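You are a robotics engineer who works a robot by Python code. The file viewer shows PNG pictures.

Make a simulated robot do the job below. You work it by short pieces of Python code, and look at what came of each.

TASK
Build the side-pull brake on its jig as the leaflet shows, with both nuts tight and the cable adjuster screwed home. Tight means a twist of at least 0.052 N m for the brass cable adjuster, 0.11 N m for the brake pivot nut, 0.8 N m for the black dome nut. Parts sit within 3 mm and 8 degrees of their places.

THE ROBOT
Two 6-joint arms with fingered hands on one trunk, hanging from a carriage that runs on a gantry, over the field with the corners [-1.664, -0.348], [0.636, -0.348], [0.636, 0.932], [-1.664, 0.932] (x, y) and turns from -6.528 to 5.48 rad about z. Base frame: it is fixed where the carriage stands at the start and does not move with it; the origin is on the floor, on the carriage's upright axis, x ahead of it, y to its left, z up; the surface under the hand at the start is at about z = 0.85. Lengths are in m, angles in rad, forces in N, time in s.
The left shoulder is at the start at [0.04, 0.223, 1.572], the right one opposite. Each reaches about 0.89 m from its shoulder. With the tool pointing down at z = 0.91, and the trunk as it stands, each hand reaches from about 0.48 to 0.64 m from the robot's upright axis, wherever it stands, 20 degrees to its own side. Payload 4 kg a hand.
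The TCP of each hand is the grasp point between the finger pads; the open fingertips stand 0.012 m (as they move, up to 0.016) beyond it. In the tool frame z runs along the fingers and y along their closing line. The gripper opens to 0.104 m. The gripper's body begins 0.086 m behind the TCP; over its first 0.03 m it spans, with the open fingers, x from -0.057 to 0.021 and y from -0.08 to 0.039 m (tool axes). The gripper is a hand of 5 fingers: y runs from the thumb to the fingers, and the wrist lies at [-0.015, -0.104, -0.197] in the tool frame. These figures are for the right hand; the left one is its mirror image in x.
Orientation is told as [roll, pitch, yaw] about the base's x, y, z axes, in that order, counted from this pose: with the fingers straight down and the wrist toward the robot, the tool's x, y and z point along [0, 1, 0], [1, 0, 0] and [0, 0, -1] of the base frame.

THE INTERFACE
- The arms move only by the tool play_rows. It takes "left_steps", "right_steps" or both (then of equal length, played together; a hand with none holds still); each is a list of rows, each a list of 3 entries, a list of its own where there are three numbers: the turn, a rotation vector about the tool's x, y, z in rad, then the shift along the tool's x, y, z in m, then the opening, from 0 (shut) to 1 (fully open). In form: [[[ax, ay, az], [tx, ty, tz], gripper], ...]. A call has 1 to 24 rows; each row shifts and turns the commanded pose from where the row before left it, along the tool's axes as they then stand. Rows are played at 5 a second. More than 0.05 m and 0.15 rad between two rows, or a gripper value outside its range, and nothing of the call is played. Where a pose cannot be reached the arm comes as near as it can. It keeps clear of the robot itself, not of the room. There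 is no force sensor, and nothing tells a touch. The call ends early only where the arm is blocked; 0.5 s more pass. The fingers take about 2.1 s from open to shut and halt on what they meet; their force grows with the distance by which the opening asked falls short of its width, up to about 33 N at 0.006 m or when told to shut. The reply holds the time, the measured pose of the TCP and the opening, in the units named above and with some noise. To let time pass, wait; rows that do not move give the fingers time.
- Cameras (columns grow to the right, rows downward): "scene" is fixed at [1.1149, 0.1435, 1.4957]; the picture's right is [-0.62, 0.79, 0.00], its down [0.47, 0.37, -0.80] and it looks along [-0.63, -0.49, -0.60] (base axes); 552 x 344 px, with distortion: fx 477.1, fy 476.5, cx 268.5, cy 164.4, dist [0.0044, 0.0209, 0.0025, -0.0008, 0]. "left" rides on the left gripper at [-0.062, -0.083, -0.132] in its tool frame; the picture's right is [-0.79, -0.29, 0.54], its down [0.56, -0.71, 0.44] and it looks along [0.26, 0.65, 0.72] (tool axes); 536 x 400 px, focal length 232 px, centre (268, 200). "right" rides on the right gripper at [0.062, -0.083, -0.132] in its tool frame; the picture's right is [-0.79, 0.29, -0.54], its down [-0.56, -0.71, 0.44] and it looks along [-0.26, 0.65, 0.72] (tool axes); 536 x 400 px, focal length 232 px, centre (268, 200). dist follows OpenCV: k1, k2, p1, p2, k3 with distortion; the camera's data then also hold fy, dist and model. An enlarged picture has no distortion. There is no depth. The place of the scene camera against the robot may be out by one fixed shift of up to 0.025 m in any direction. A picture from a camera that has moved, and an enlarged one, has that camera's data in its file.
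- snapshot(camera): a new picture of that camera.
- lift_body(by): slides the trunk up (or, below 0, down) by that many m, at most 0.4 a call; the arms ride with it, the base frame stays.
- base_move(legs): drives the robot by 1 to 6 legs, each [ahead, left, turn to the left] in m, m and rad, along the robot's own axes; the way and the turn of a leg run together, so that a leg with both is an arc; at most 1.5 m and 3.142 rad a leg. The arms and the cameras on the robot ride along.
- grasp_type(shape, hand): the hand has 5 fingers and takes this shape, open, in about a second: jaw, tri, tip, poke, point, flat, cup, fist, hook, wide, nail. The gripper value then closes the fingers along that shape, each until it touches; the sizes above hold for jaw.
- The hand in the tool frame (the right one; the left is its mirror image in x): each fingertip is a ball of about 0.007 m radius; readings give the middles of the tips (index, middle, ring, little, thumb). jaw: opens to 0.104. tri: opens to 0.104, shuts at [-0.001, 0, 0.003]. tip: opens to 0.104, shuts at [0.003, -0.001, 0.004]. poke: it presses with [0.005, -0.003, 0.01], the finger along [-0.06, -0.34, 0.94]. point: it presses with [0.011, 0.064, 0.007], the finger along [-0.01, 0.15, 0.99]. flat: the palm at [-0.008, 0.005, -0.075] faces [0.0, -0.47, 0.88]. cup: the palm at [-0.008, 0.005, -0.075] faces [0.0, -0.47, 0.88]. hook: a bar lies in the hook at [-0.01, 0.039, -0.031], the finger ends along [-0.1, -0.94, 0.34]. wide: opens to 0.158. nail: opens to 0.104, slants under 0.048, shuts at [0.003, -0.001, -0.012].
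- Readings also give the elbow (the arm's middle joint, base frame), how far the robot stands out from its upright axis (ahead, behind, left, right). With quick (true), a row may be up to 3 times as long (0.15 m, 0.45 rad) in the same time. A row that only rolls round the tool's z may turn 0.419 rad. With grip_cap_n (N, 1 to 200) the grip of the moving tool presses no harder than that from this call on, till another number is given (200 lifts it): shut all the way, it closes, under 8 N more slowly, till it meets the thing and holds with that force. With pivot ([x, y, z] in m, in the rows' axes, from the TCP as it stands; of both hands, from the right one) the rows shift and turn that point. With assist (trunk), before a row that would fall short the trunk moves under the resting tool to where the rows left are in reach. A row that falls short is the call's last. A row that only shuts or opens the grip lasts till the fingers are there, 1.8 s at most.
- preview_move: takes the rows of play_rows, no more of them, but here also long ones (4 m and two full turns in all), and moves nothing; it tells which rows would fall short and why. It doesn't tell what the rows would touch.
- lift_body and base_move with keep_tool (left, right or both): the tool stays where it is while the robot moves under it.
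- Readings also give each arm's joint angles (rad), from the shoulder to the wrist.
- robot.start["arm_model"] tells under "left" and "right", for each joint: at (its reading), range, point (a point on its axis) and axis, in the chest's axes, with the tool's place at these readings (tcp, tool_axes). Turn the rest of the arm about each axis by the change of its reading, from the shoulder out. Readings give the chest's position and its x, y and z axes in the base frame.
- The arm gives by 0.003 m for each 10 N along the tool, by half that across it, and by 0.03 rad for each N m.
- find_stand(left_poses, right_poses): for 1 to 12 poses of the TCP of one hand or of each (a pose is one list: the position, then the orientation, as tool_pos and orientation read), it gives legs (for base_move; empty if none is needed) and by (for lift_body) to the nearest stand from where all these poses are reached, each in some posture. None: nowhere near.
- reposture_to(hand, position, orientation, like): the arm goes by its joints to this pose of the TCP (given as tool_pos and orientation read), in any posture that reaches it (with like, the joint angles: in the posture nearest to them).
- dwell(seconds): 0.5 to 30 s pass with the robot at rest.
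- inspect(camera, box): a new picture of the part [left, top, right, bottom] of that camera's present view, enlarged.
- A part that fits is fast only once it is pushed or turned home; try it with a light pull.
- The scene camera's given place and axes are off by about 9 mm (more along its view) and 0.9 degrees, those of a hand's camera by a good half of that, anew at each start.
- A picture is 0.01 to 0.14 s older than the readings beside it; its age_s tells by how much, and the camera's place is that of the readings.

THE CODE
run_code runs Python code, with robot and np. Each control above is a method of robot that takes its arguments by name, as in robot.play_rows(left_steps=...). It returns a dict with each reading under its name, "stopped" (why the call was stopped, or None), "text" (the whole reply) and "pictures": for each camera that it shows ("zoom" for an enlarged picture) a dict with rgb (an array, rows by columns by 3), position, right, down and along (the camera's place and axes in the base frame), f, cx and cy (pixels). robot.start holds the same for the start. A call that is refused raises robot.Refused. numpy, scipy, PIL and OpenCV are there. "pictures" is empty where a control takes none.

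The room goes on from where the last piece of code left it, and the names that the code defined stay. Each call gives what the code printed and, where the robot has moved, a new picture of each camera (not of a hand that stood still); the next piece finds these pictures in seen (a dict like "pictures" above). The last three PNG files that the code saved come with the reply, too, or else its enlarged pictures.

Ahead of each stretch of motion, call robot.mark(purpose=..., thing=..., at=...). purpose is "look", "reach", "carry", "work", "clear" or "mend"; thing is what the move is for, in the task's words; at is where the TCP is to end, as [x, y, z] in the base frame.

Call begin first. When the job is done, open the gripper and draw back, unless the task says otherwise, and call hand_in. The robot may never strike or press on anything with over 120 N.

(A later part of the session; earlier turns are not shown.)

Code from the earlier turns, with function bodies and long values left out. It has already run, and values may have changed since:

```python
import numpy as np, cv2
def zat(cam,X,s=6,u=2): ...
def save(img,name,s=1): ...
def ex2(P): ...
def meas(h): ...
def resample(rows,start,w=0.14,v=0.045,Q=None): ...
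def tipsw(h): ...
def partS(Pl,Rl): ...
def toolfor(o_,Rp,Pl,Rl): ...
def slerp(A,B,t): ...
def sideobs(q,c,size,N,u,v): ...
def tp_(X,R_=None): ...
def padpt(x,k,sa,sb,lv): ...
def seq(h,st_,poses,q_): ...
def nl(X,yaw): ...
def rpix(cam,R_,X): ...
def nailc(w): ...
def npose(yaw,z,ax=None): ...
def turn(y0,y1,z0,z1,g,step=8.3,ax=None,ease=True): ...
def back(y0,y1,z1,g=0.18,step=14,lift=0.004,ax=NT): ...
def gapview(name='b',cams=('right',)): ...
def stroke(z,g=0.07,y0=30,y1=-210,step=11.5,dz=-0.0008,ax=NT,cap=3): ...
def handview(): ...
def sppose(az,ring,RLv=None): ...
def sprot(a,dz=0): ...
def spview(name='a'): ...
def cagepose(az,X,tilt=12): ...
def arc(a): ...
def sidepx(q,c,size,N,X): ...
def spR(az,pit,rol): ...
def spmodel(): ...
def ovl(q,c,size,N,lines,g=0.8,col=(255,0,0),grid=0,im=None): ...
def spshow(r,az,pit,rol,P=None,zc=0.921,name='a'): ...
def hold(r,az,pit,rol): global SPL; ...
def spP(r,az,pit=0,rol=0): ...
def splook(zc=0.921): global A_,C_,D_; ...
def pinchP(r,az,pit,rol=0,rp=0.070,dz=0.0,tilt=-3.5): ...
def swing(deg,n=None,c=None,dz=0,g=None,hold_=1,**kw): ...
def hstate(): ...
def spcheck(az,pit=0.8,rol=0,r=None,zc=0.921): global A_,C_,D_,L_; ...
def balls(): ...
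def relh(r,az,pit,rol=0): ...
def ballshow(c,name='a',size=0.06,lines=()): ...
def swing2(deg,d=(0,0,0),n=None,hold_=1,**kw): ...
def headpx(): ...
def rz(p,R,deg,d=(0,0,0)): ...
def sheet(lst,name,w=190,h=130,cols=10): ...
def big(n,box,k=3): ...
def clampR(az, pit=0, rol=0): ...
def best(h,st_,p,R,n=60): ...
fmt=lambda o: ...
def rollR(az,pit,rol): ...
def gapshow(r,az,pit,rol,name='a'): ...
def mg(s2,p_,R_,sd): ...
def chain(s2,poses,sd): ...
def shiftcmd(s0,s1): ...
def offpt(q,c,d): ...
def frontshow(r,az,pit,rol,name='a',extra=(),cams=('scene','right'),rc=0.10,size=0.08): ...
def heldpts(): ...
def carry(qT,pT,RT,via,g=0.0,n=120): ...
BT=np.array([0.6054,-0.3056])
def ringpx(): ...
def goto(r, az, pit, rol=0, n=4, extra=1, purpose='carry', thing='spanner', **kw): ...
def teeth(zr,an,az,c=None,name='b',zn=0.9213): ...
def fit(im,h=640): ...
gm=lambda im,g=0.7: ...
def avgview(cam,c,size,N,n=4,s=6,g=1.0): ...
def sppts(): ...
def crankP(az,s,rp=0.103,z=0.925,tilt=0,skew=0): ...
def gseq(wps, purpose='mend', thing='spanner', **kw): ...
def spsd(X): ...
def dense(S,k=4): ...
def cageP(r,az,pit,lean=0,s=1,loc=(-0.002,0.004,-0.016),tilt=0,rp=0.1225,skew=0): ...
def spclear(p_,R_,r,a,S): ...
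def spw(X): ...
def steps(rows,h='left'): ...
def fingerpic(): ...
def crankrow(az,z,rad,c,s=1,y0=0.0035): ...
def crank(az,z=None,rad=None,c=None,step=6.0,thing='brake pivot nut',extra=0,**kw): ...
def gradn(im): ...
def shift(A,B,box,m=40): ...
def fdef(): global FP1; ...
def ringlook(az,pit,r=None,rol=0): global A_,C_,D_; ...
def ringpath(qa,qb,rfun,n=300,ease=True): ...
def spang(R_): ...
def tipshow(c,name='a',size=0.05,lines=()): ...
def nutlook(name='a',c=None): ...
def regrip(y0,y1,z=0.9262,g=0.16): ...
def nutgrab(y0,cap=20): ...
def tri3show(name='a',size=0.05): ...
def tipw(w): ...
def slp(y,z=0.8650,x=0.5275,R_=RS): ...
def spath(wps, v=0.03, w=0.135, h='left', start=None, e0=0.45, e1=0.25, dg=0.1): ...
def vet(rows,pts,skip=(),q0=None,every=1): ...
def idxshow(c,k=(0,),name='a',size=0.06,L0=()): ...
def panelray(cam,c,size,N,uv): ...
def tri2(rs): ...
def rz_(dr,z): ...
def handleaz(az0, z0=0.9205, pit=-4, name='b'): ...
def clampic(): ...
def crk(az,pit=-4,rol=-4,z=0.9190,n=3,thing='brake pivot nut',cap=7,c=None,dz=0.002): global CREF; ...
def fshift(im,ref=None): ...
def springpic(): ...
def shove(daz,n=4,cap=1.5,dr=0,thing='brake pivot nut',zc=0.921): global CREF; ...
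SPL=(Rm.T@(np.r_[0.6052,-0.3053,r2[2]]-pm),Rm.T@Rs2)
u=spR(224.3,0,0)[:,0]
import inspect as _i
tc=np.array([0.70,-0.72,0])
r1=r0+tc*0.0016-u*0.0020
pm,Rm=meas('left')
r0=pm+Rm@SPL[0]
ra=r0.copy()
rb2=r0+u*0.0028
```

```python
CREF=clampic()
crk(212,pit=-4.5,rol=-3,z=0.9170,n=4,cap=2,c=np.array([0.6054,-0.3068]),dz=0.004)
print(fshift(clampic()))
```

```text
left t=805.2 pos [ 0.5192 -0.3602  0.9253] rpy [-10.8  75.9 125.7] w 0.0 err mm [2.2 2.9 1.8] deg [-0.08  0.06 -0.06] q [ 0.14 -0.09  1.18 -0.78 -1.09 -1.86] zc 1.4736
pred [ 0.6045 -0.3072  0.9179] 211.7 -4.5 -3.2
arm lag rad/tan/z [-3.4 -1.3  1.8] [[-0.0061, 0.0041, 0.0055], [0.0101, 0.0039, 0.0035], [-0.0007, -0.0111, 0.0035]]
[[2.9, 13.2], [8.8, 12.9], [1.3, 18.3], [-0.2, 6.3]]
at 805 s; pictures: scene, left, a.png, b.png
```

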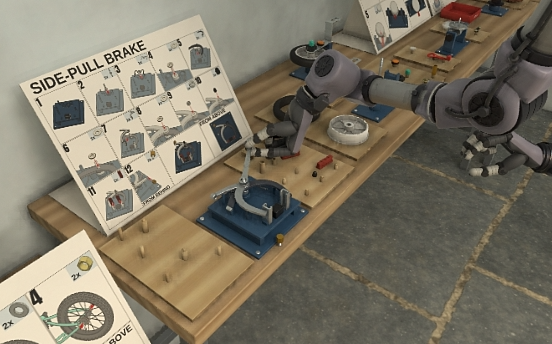

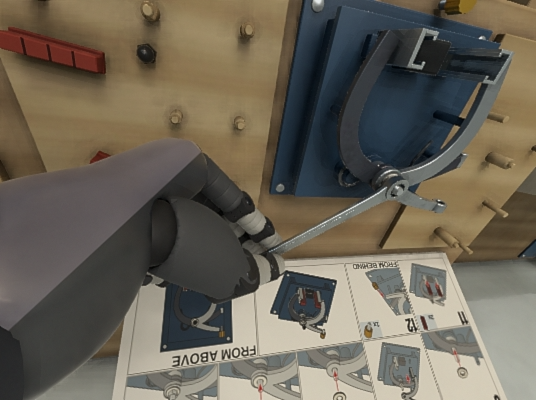

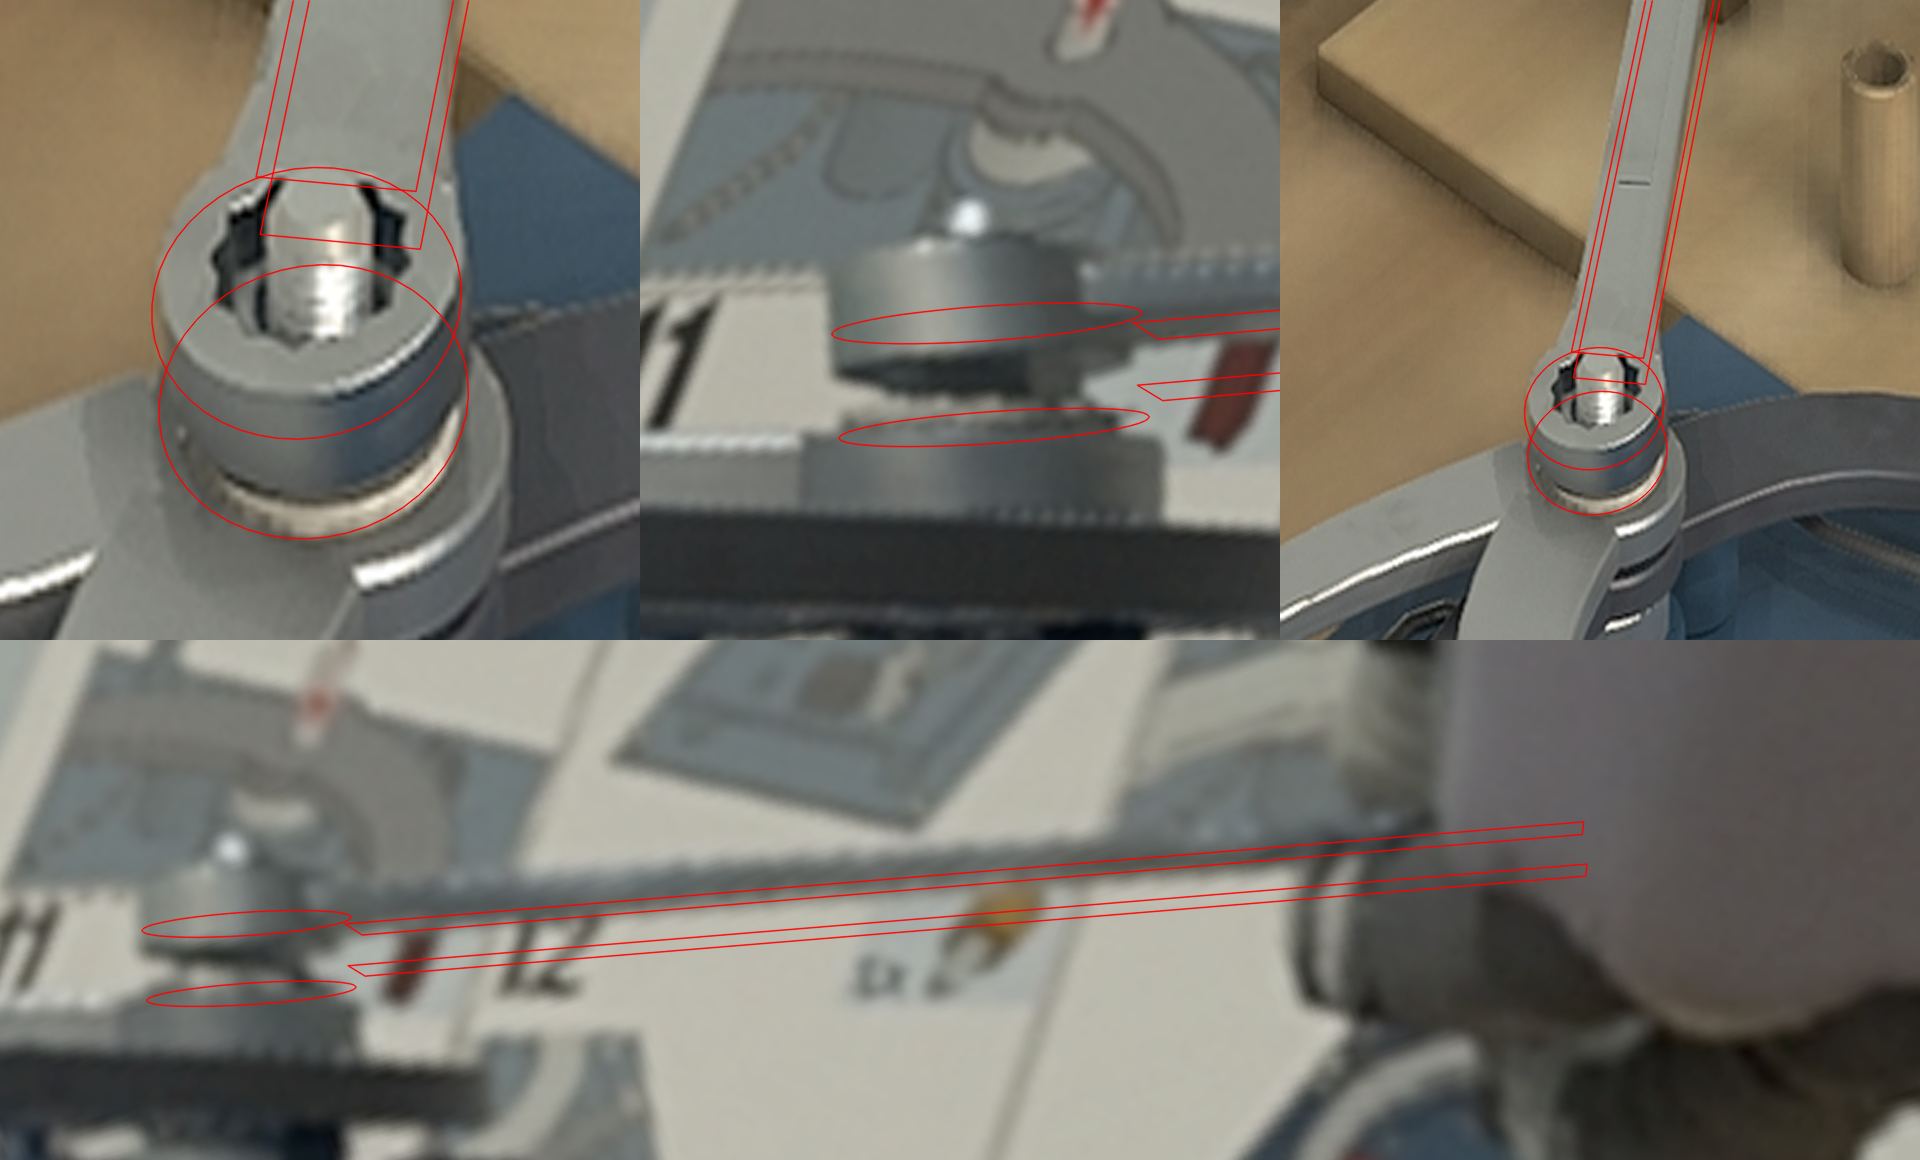

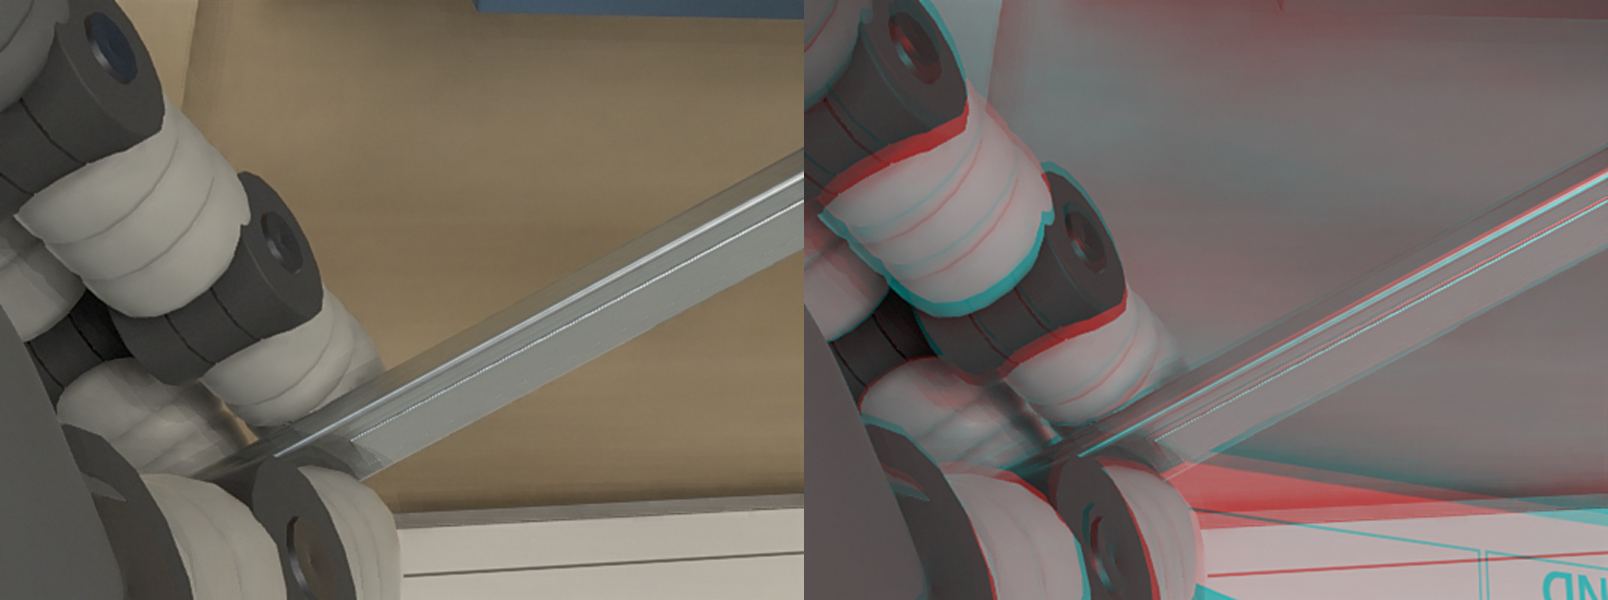

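```python
CREF=clampic()
crk(192,pit=-2,rol=1,z=0.9170,n=5,cap=2,c=np.array([0.6052,-0.3066]),dz=0.004)
print(fshift(clampic()))
```

```text
left t=806.6 pos [ 0.507  -0.3278  0.9203] rpy [-24.5  80.2  92.8] w 0.0 err mm [3.2 2.1 2.2] deg [-0.2  -0.1  -0.02] q [-0.09 -0.09  1.38 -0.81 -0.82 -2.1 ] zc 1.4736
pred [ 0.6055 -0.3066  0.9176] 192.0 -1.9 1.2
arm lag rad/tan/z [-3.6 -1.4  2.2] [[-0.0061, 0.0041, 0.0055], [0.0101, 0.0039, 0.0035], [-0.0007, -0.0111, 0.0035]]
[[-0.2, -0.7], [-0.6, 1.1], [0.2, -0.3], [2.9, 2.2]]
at 807 s; pictures: scene, left, a.png, b.png
```

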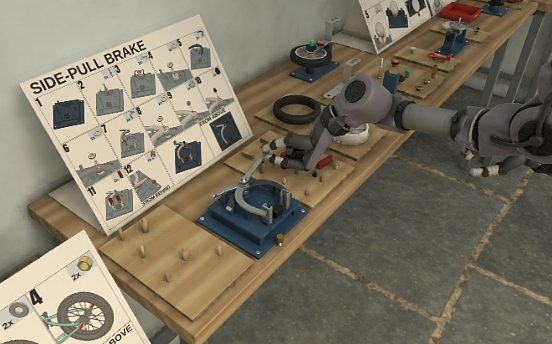

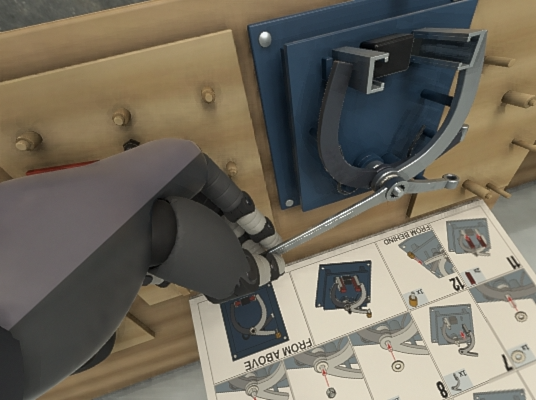

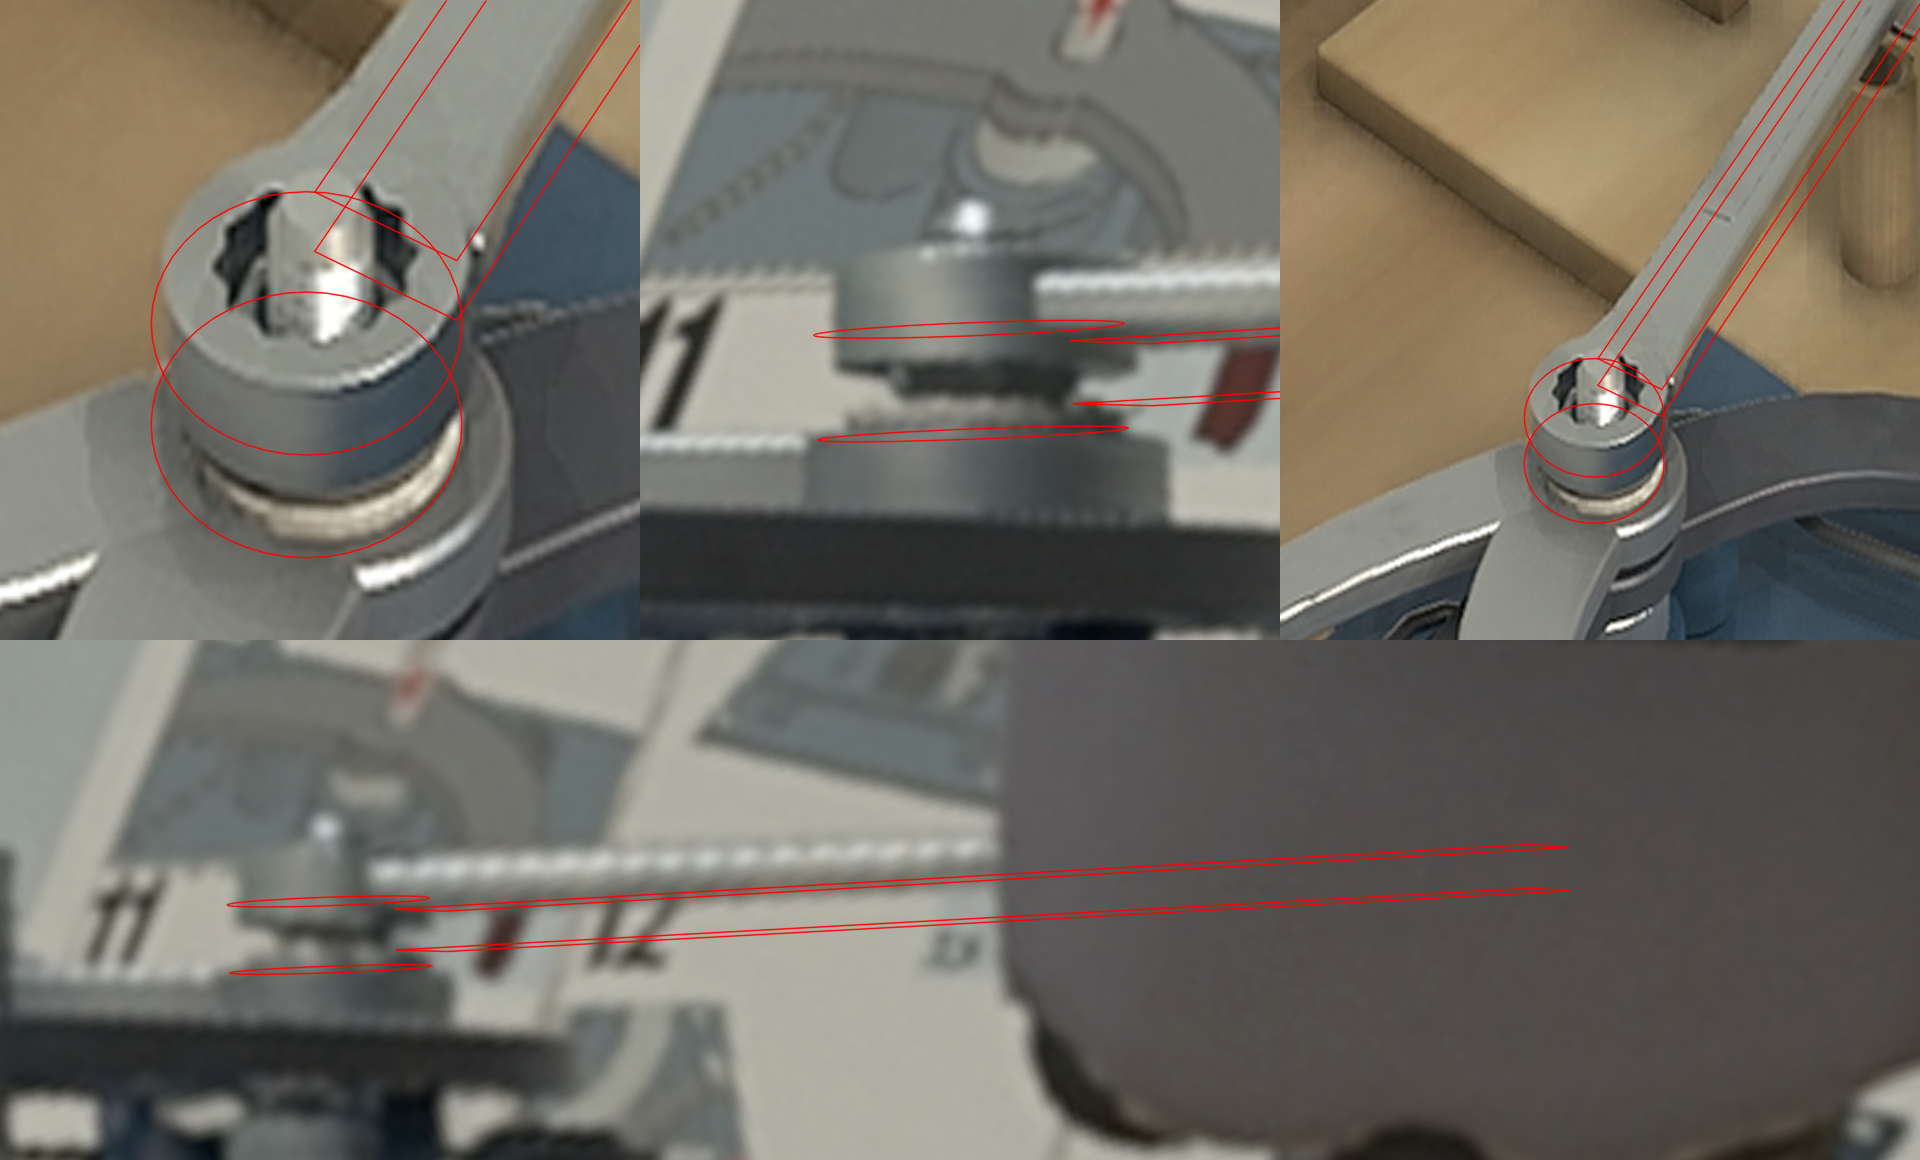

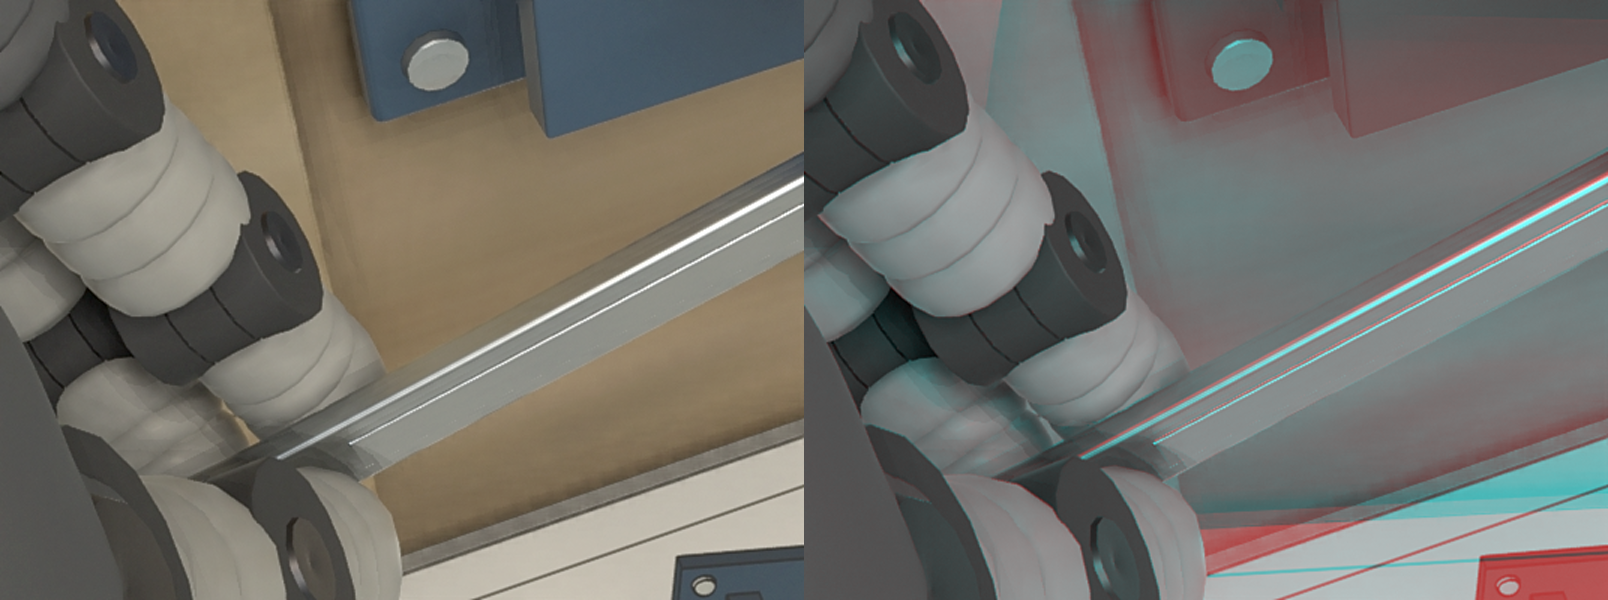

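```python
CREF=clampic()
crk(176,pit=-1,rol=1,z=0.9180,n=4,cap=2,c=np.array([0.6058,-0.3064]),dz=0.003)
print(fshift(clampic()))
```

```text
left t=807.9 pos [ 0.5047 -0.2976  0.919 ] rpy [-28.6  79.8  72.7] w 0.0 err mm [3.1 3.2 2.1] deg [-0.18  0.04  0.04] q [-0.26 -0.04  1.55 -0.6  -0.66 -2.45] zc 1.4736
pred [ 0.6052 -0.3042  0.9177] 176.1 -1.1 1.0
arm lag rad/tan/z [-2.9 -3.4  2.1] [[-0.0061, 0.0041, 0.0055], [0.0096, 0.0038, 0.0052], [-0.0007, -0.0111, 0.0035]]
[[-0.1, -0.2], [1.6, -0.7], [-0.0, -0.1], [0.4, 0.8]]
at 808 s; pictures: scene, left, a.png, b.png
```

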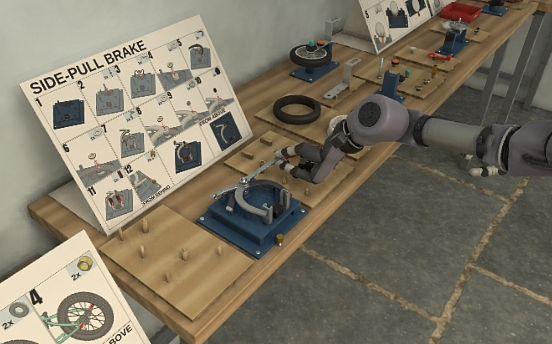

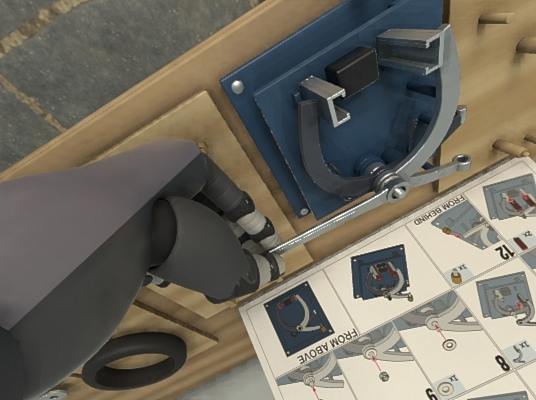

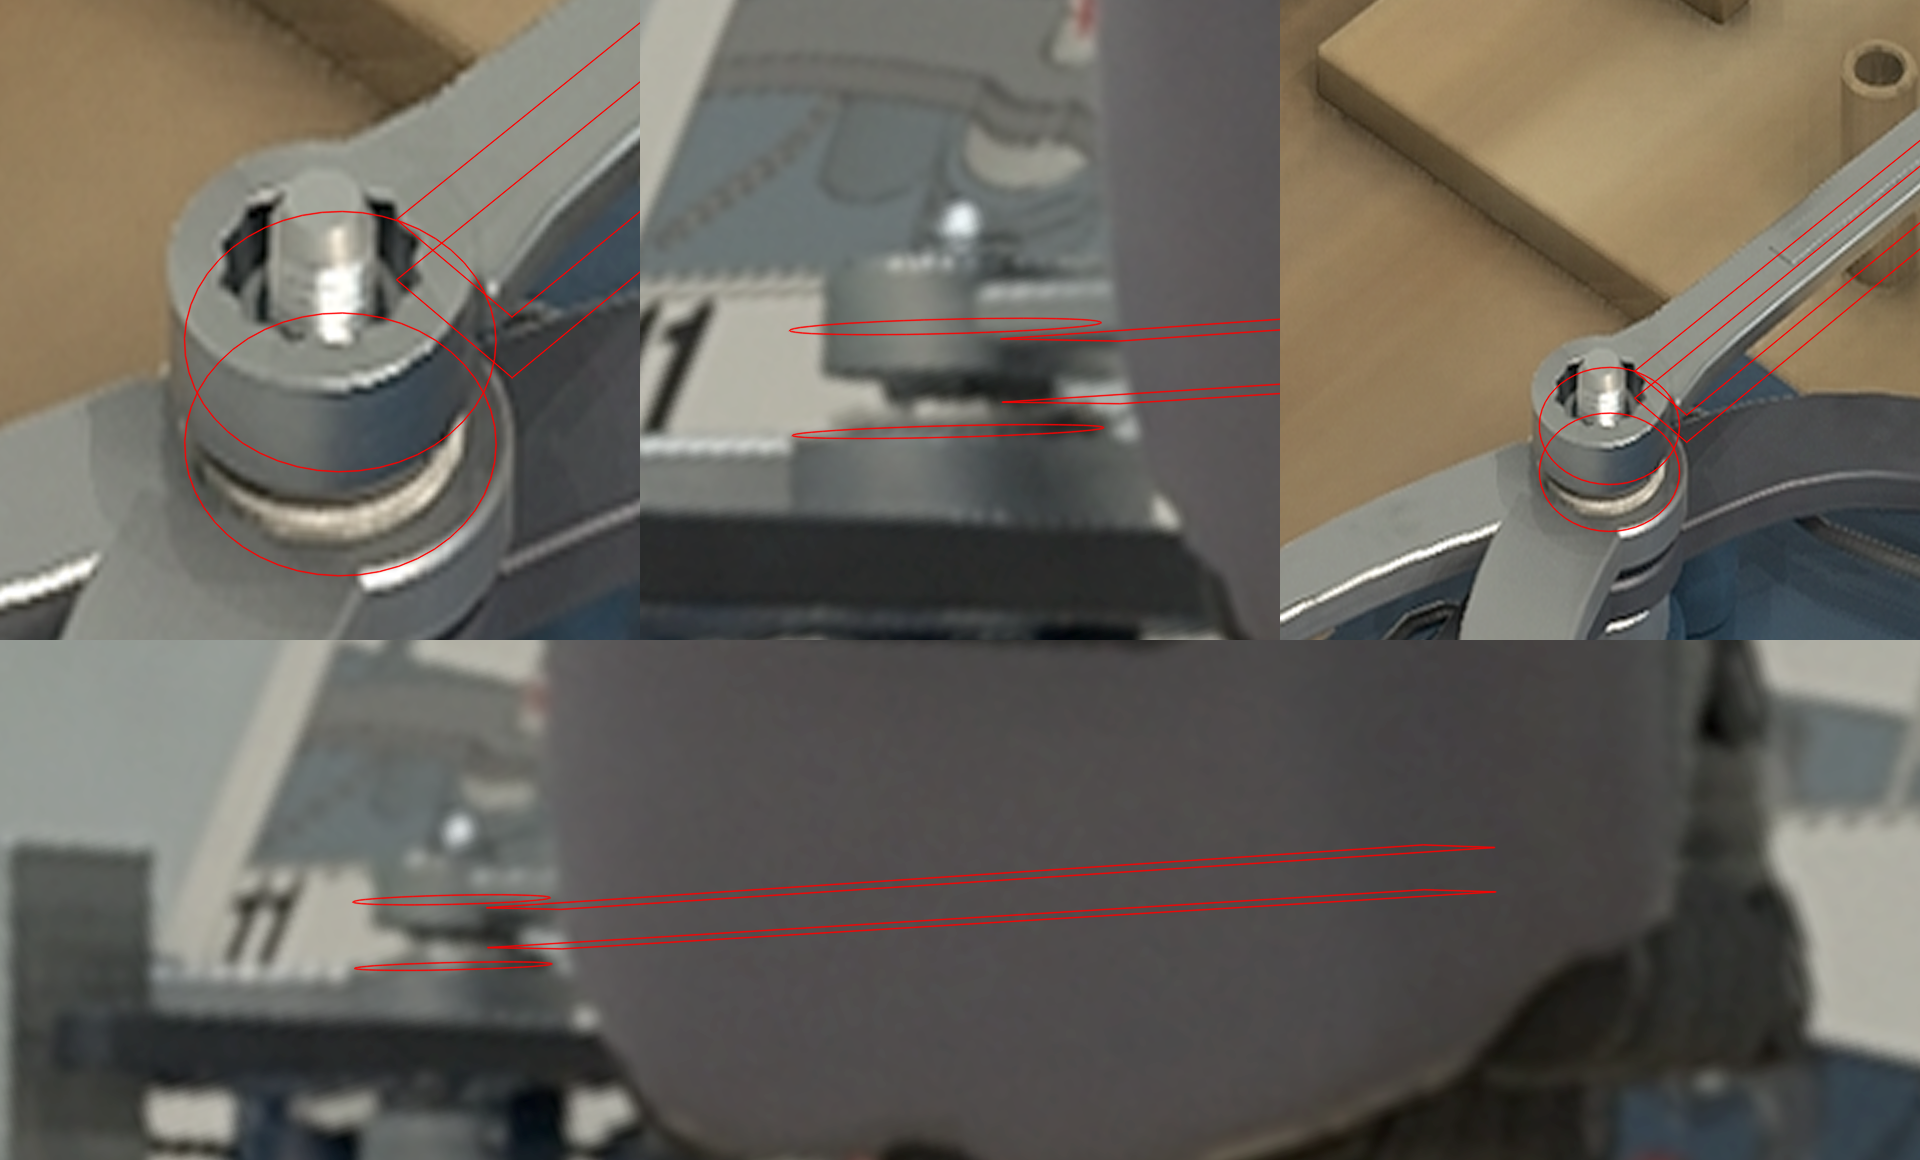

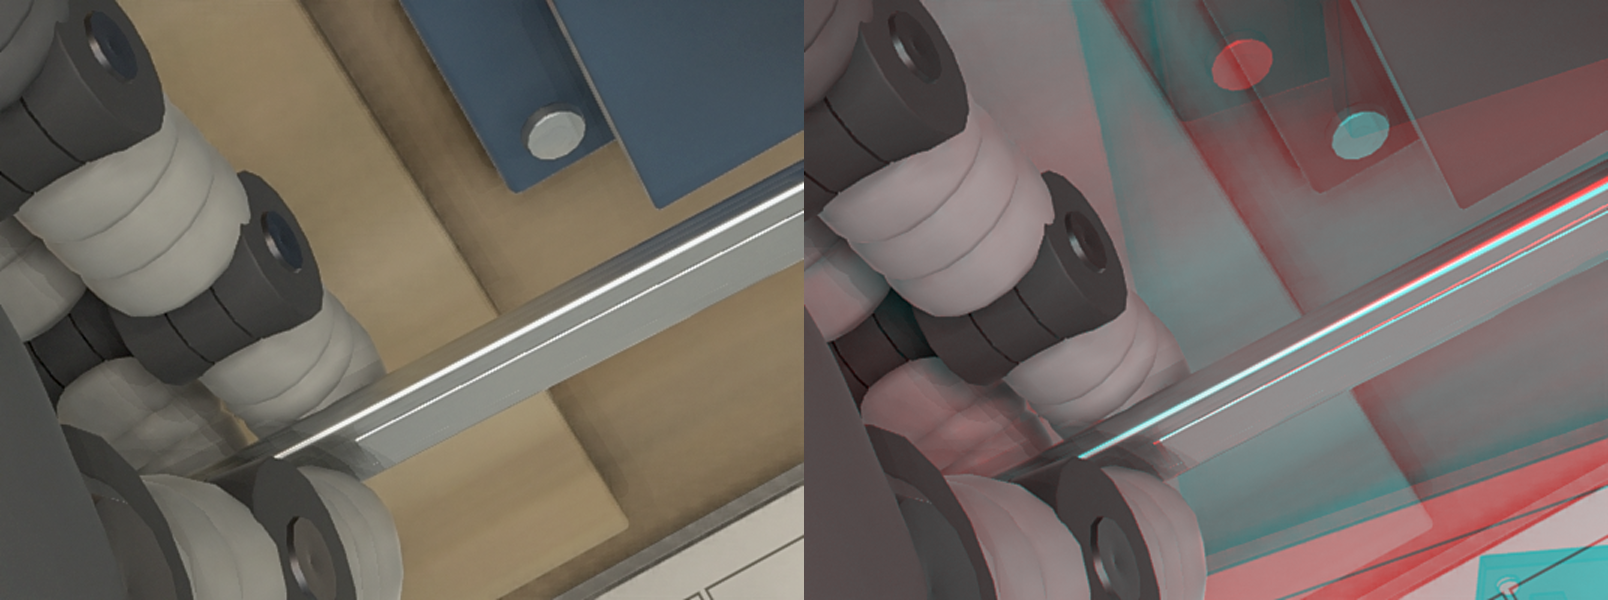

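```python
C176=clampic(); CREF=C176
crk(168,pit=-1,rol=1,z=0.9185,n=3,cap=1,c=np.array([0.6052,-0.3050]),dz=0.003)
print(fshift(clampic()))
```

```text
left t=808.9 pos [ 0.5055 -0.2841  0.9186] rpy [-28.6  79.9  64.8] w 0.0 err mm [2.4 2.9 1. ] deg [-0.25  0.2   0.11] q [-0.32  0.    1.63 -0.42 -0.6  -2.66] zc 1.4736
pred [ 0.6041 -0.3047  0.9172] 168.1 -1.1 1.1
arm lag rad/tan/z [-1.7 -3.4  1. ] [[-0.0066, 0.0054, 0.0045], [0.0104, 0.0042, 0.0042], [0.0003, -0.0111, 0.0029]]
[[-2.6, -13.7], [-0.0, 2.0], [-0.7, -17.3], [-0.1, 1.4]]
at 809 s; pictures: scene, left, a.png, b.png
```

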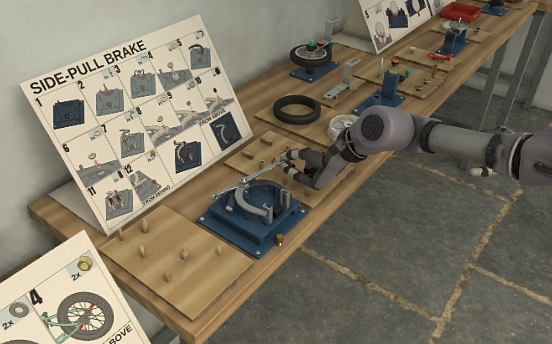

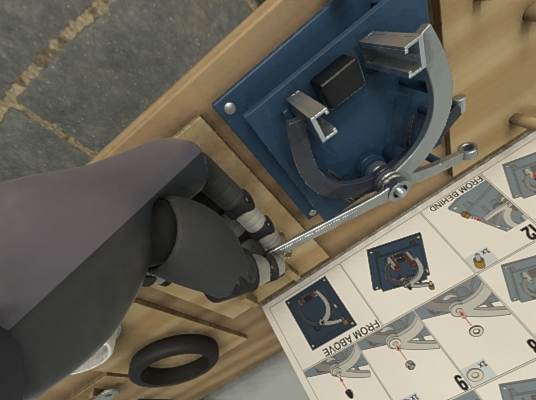

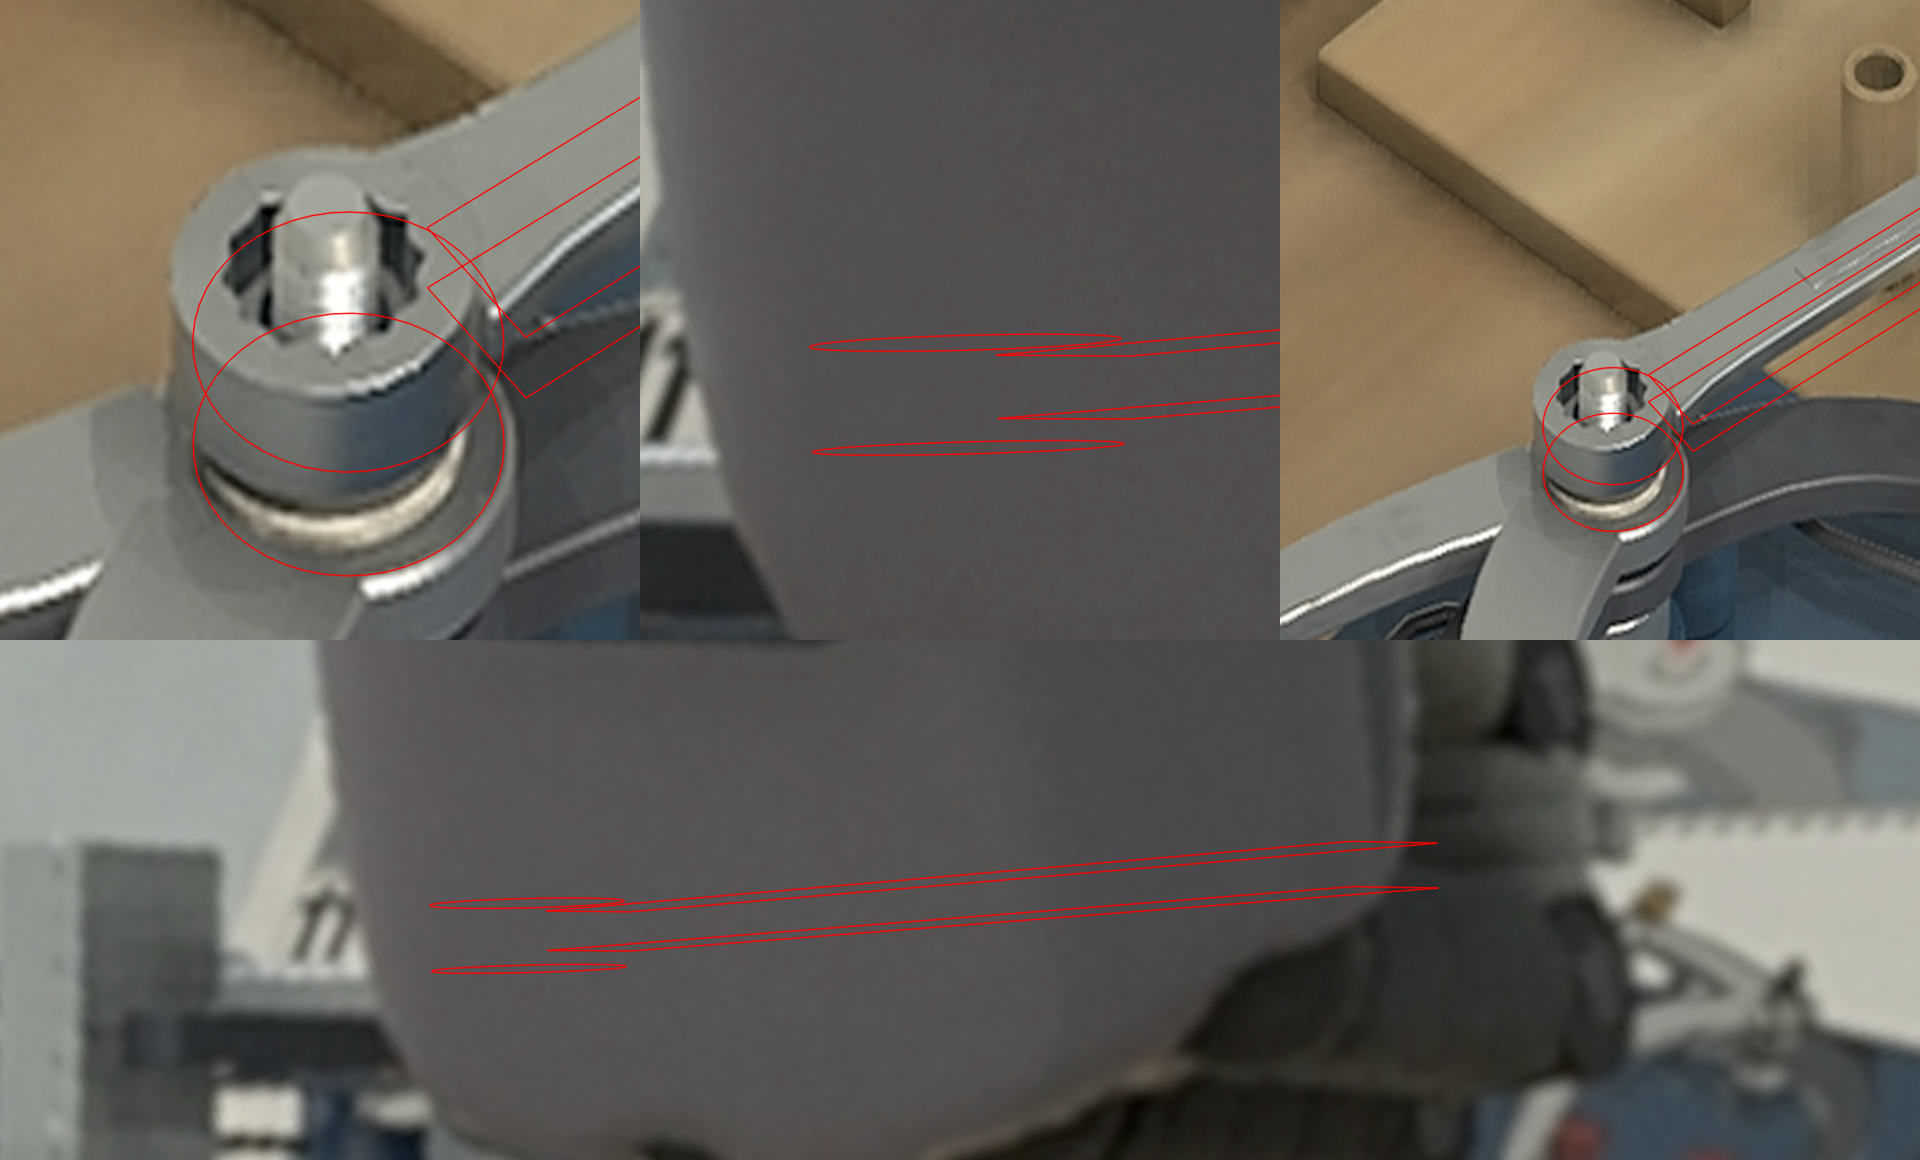

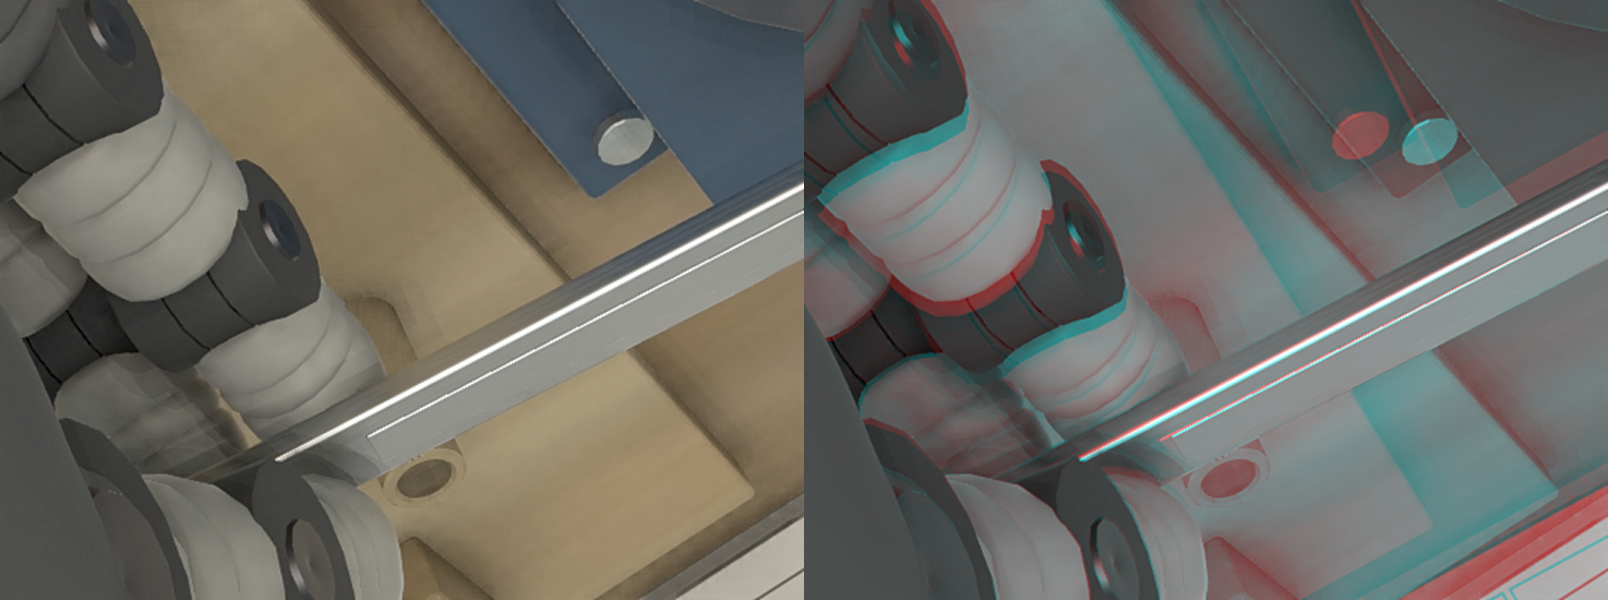

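```python
z1=list(robot.inspect(camera='left',box=[350,150,440,218])['pictures'].values())[0]
z2=list(robot.inspect(camera='left',box=[380,175,420,205])['pictures'].values())[0]
print(z1['rgb'].shape,z2['rgb'].shape)
save(np.hstack([fit(gm(z1['rgb'],0.6),720),fit(gm(z2['rgb'],0.7),720)]),'a')
save(np.hstack([springpic(),ovl(zat('scene',np.r_[BT,0.921],6,4),np.r_[BT,0.921],0.026,900,[],g=0.7)]),'b')
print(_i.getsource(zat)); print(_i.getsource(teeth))
```

```text
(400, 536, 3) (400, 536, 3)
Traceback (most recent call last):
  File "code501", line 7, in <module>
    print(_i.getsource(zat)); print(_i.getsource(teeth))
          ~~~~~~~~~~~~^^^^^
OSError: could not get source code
at 809 s; pictures: a.png, b.png
```

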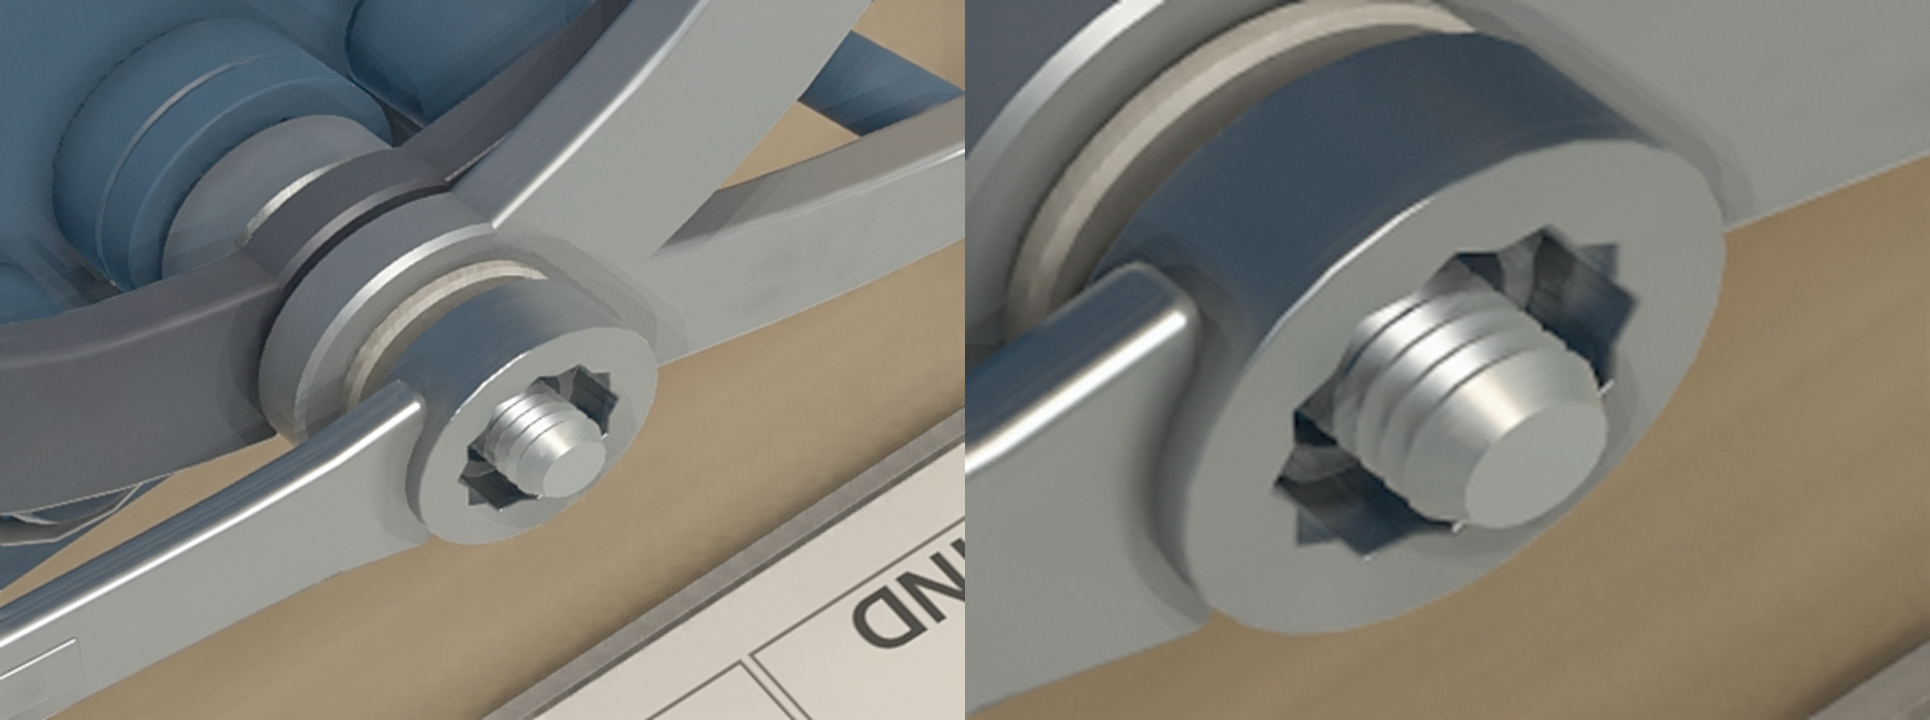

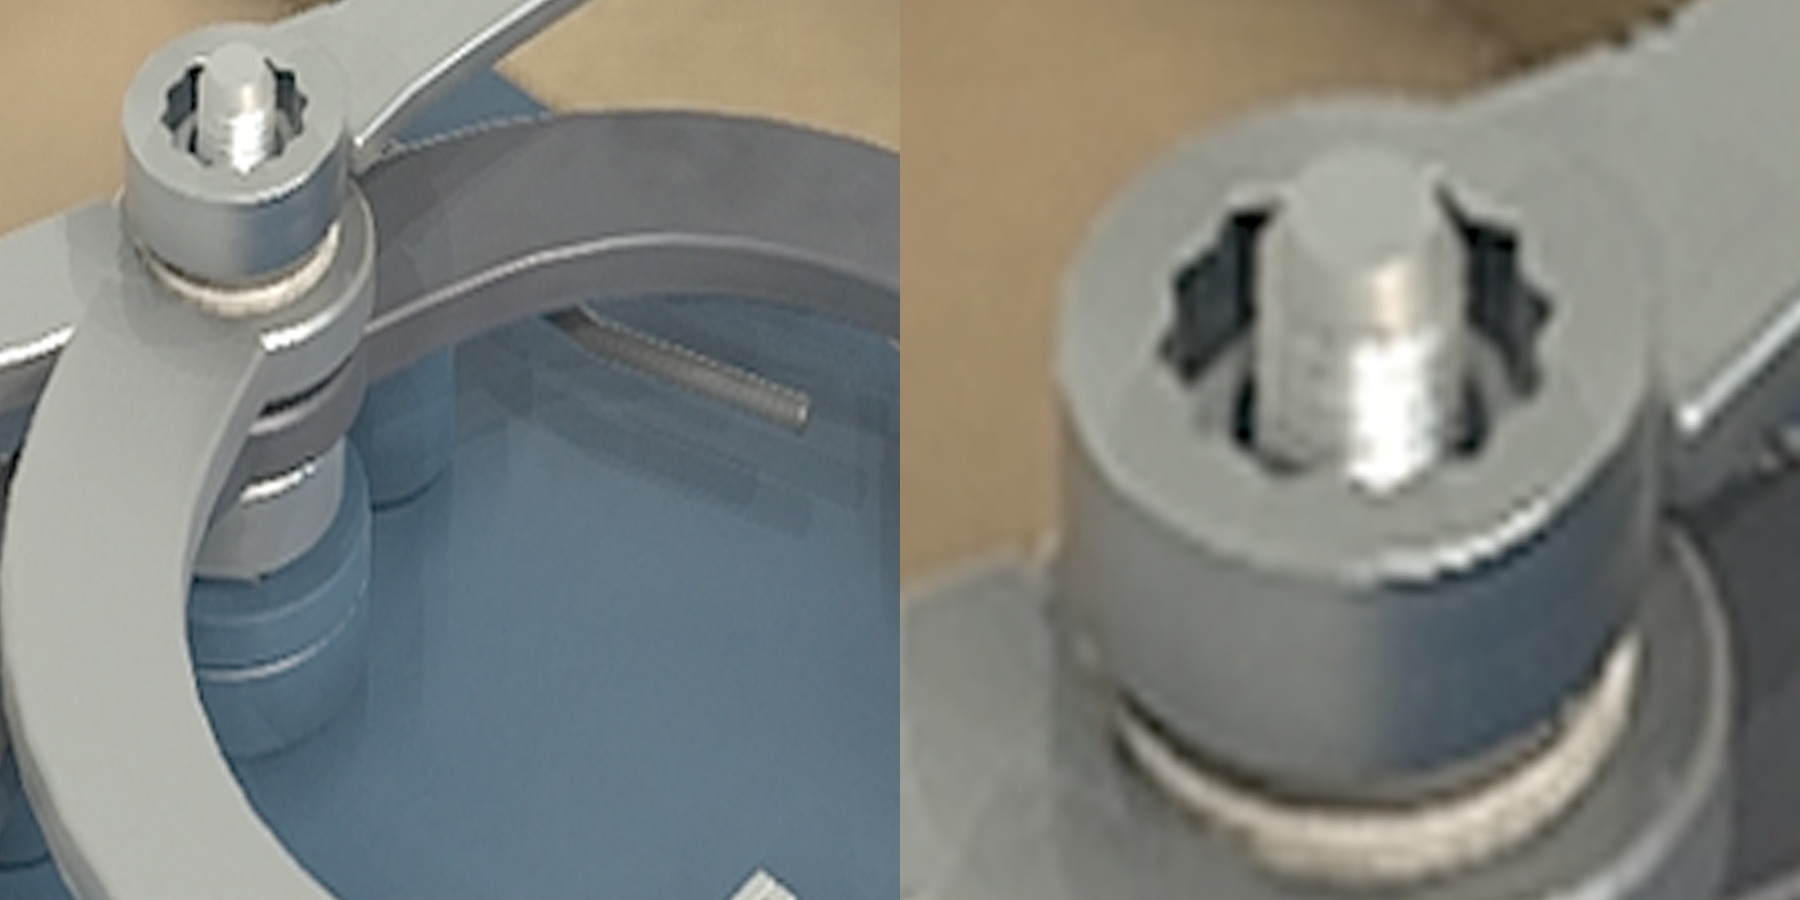

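```python
c=np.array([0.6048,-0.3056]); ur=spR(169,0,0)[:2,0]
W=[(np.r_[c,0.921],170,1,1,2),(np.r_[c+ur*0.0007,0.926],171,3.5,1,2),(np.r_[c-ur*0.001,0.930],170,5,1,2),(np.r_[c,0.934],171,5,1,2),(np.r_[c,0.934],171,5,1,1)]
gseq(W,purpose='work',thing='brake pivot nut',grip_cap_n=8)
def ringpic(box=(350,150,440,218),box2=(380,175,420,205),name='b'):
    global Z1,Z2
    Z1=list(robot.inspect(camera='left',box=list(box))['pictures'].values())[0]
    Z2=zat('left',np.r_[BT,0.921],6,2)
    save(np.hstack([fit(gm(Z1['rgb'],0.7),720),ovl(Z2,np.r_[BT,0.921],0.03,720,[],g=0.7)]),name)
splook(); ringpic()
```

```text
left t=811.1 pos [ 0.5052 -0.2904  0.9257] rpy [-55.1  76.5  41.8] w 0.0 err mm [1.6 2.8 2.2] deg [ 0.24 -0.07  0.09] q [-0.29 -0.04  1.57 -0.66 -0.63 -2.52] zc 1.4736
pred [ 0.6043 -0.3059  0.9354] 171.0 5.2 0.5
at 811 s; pictures: scene, left, a.png, b.png
```

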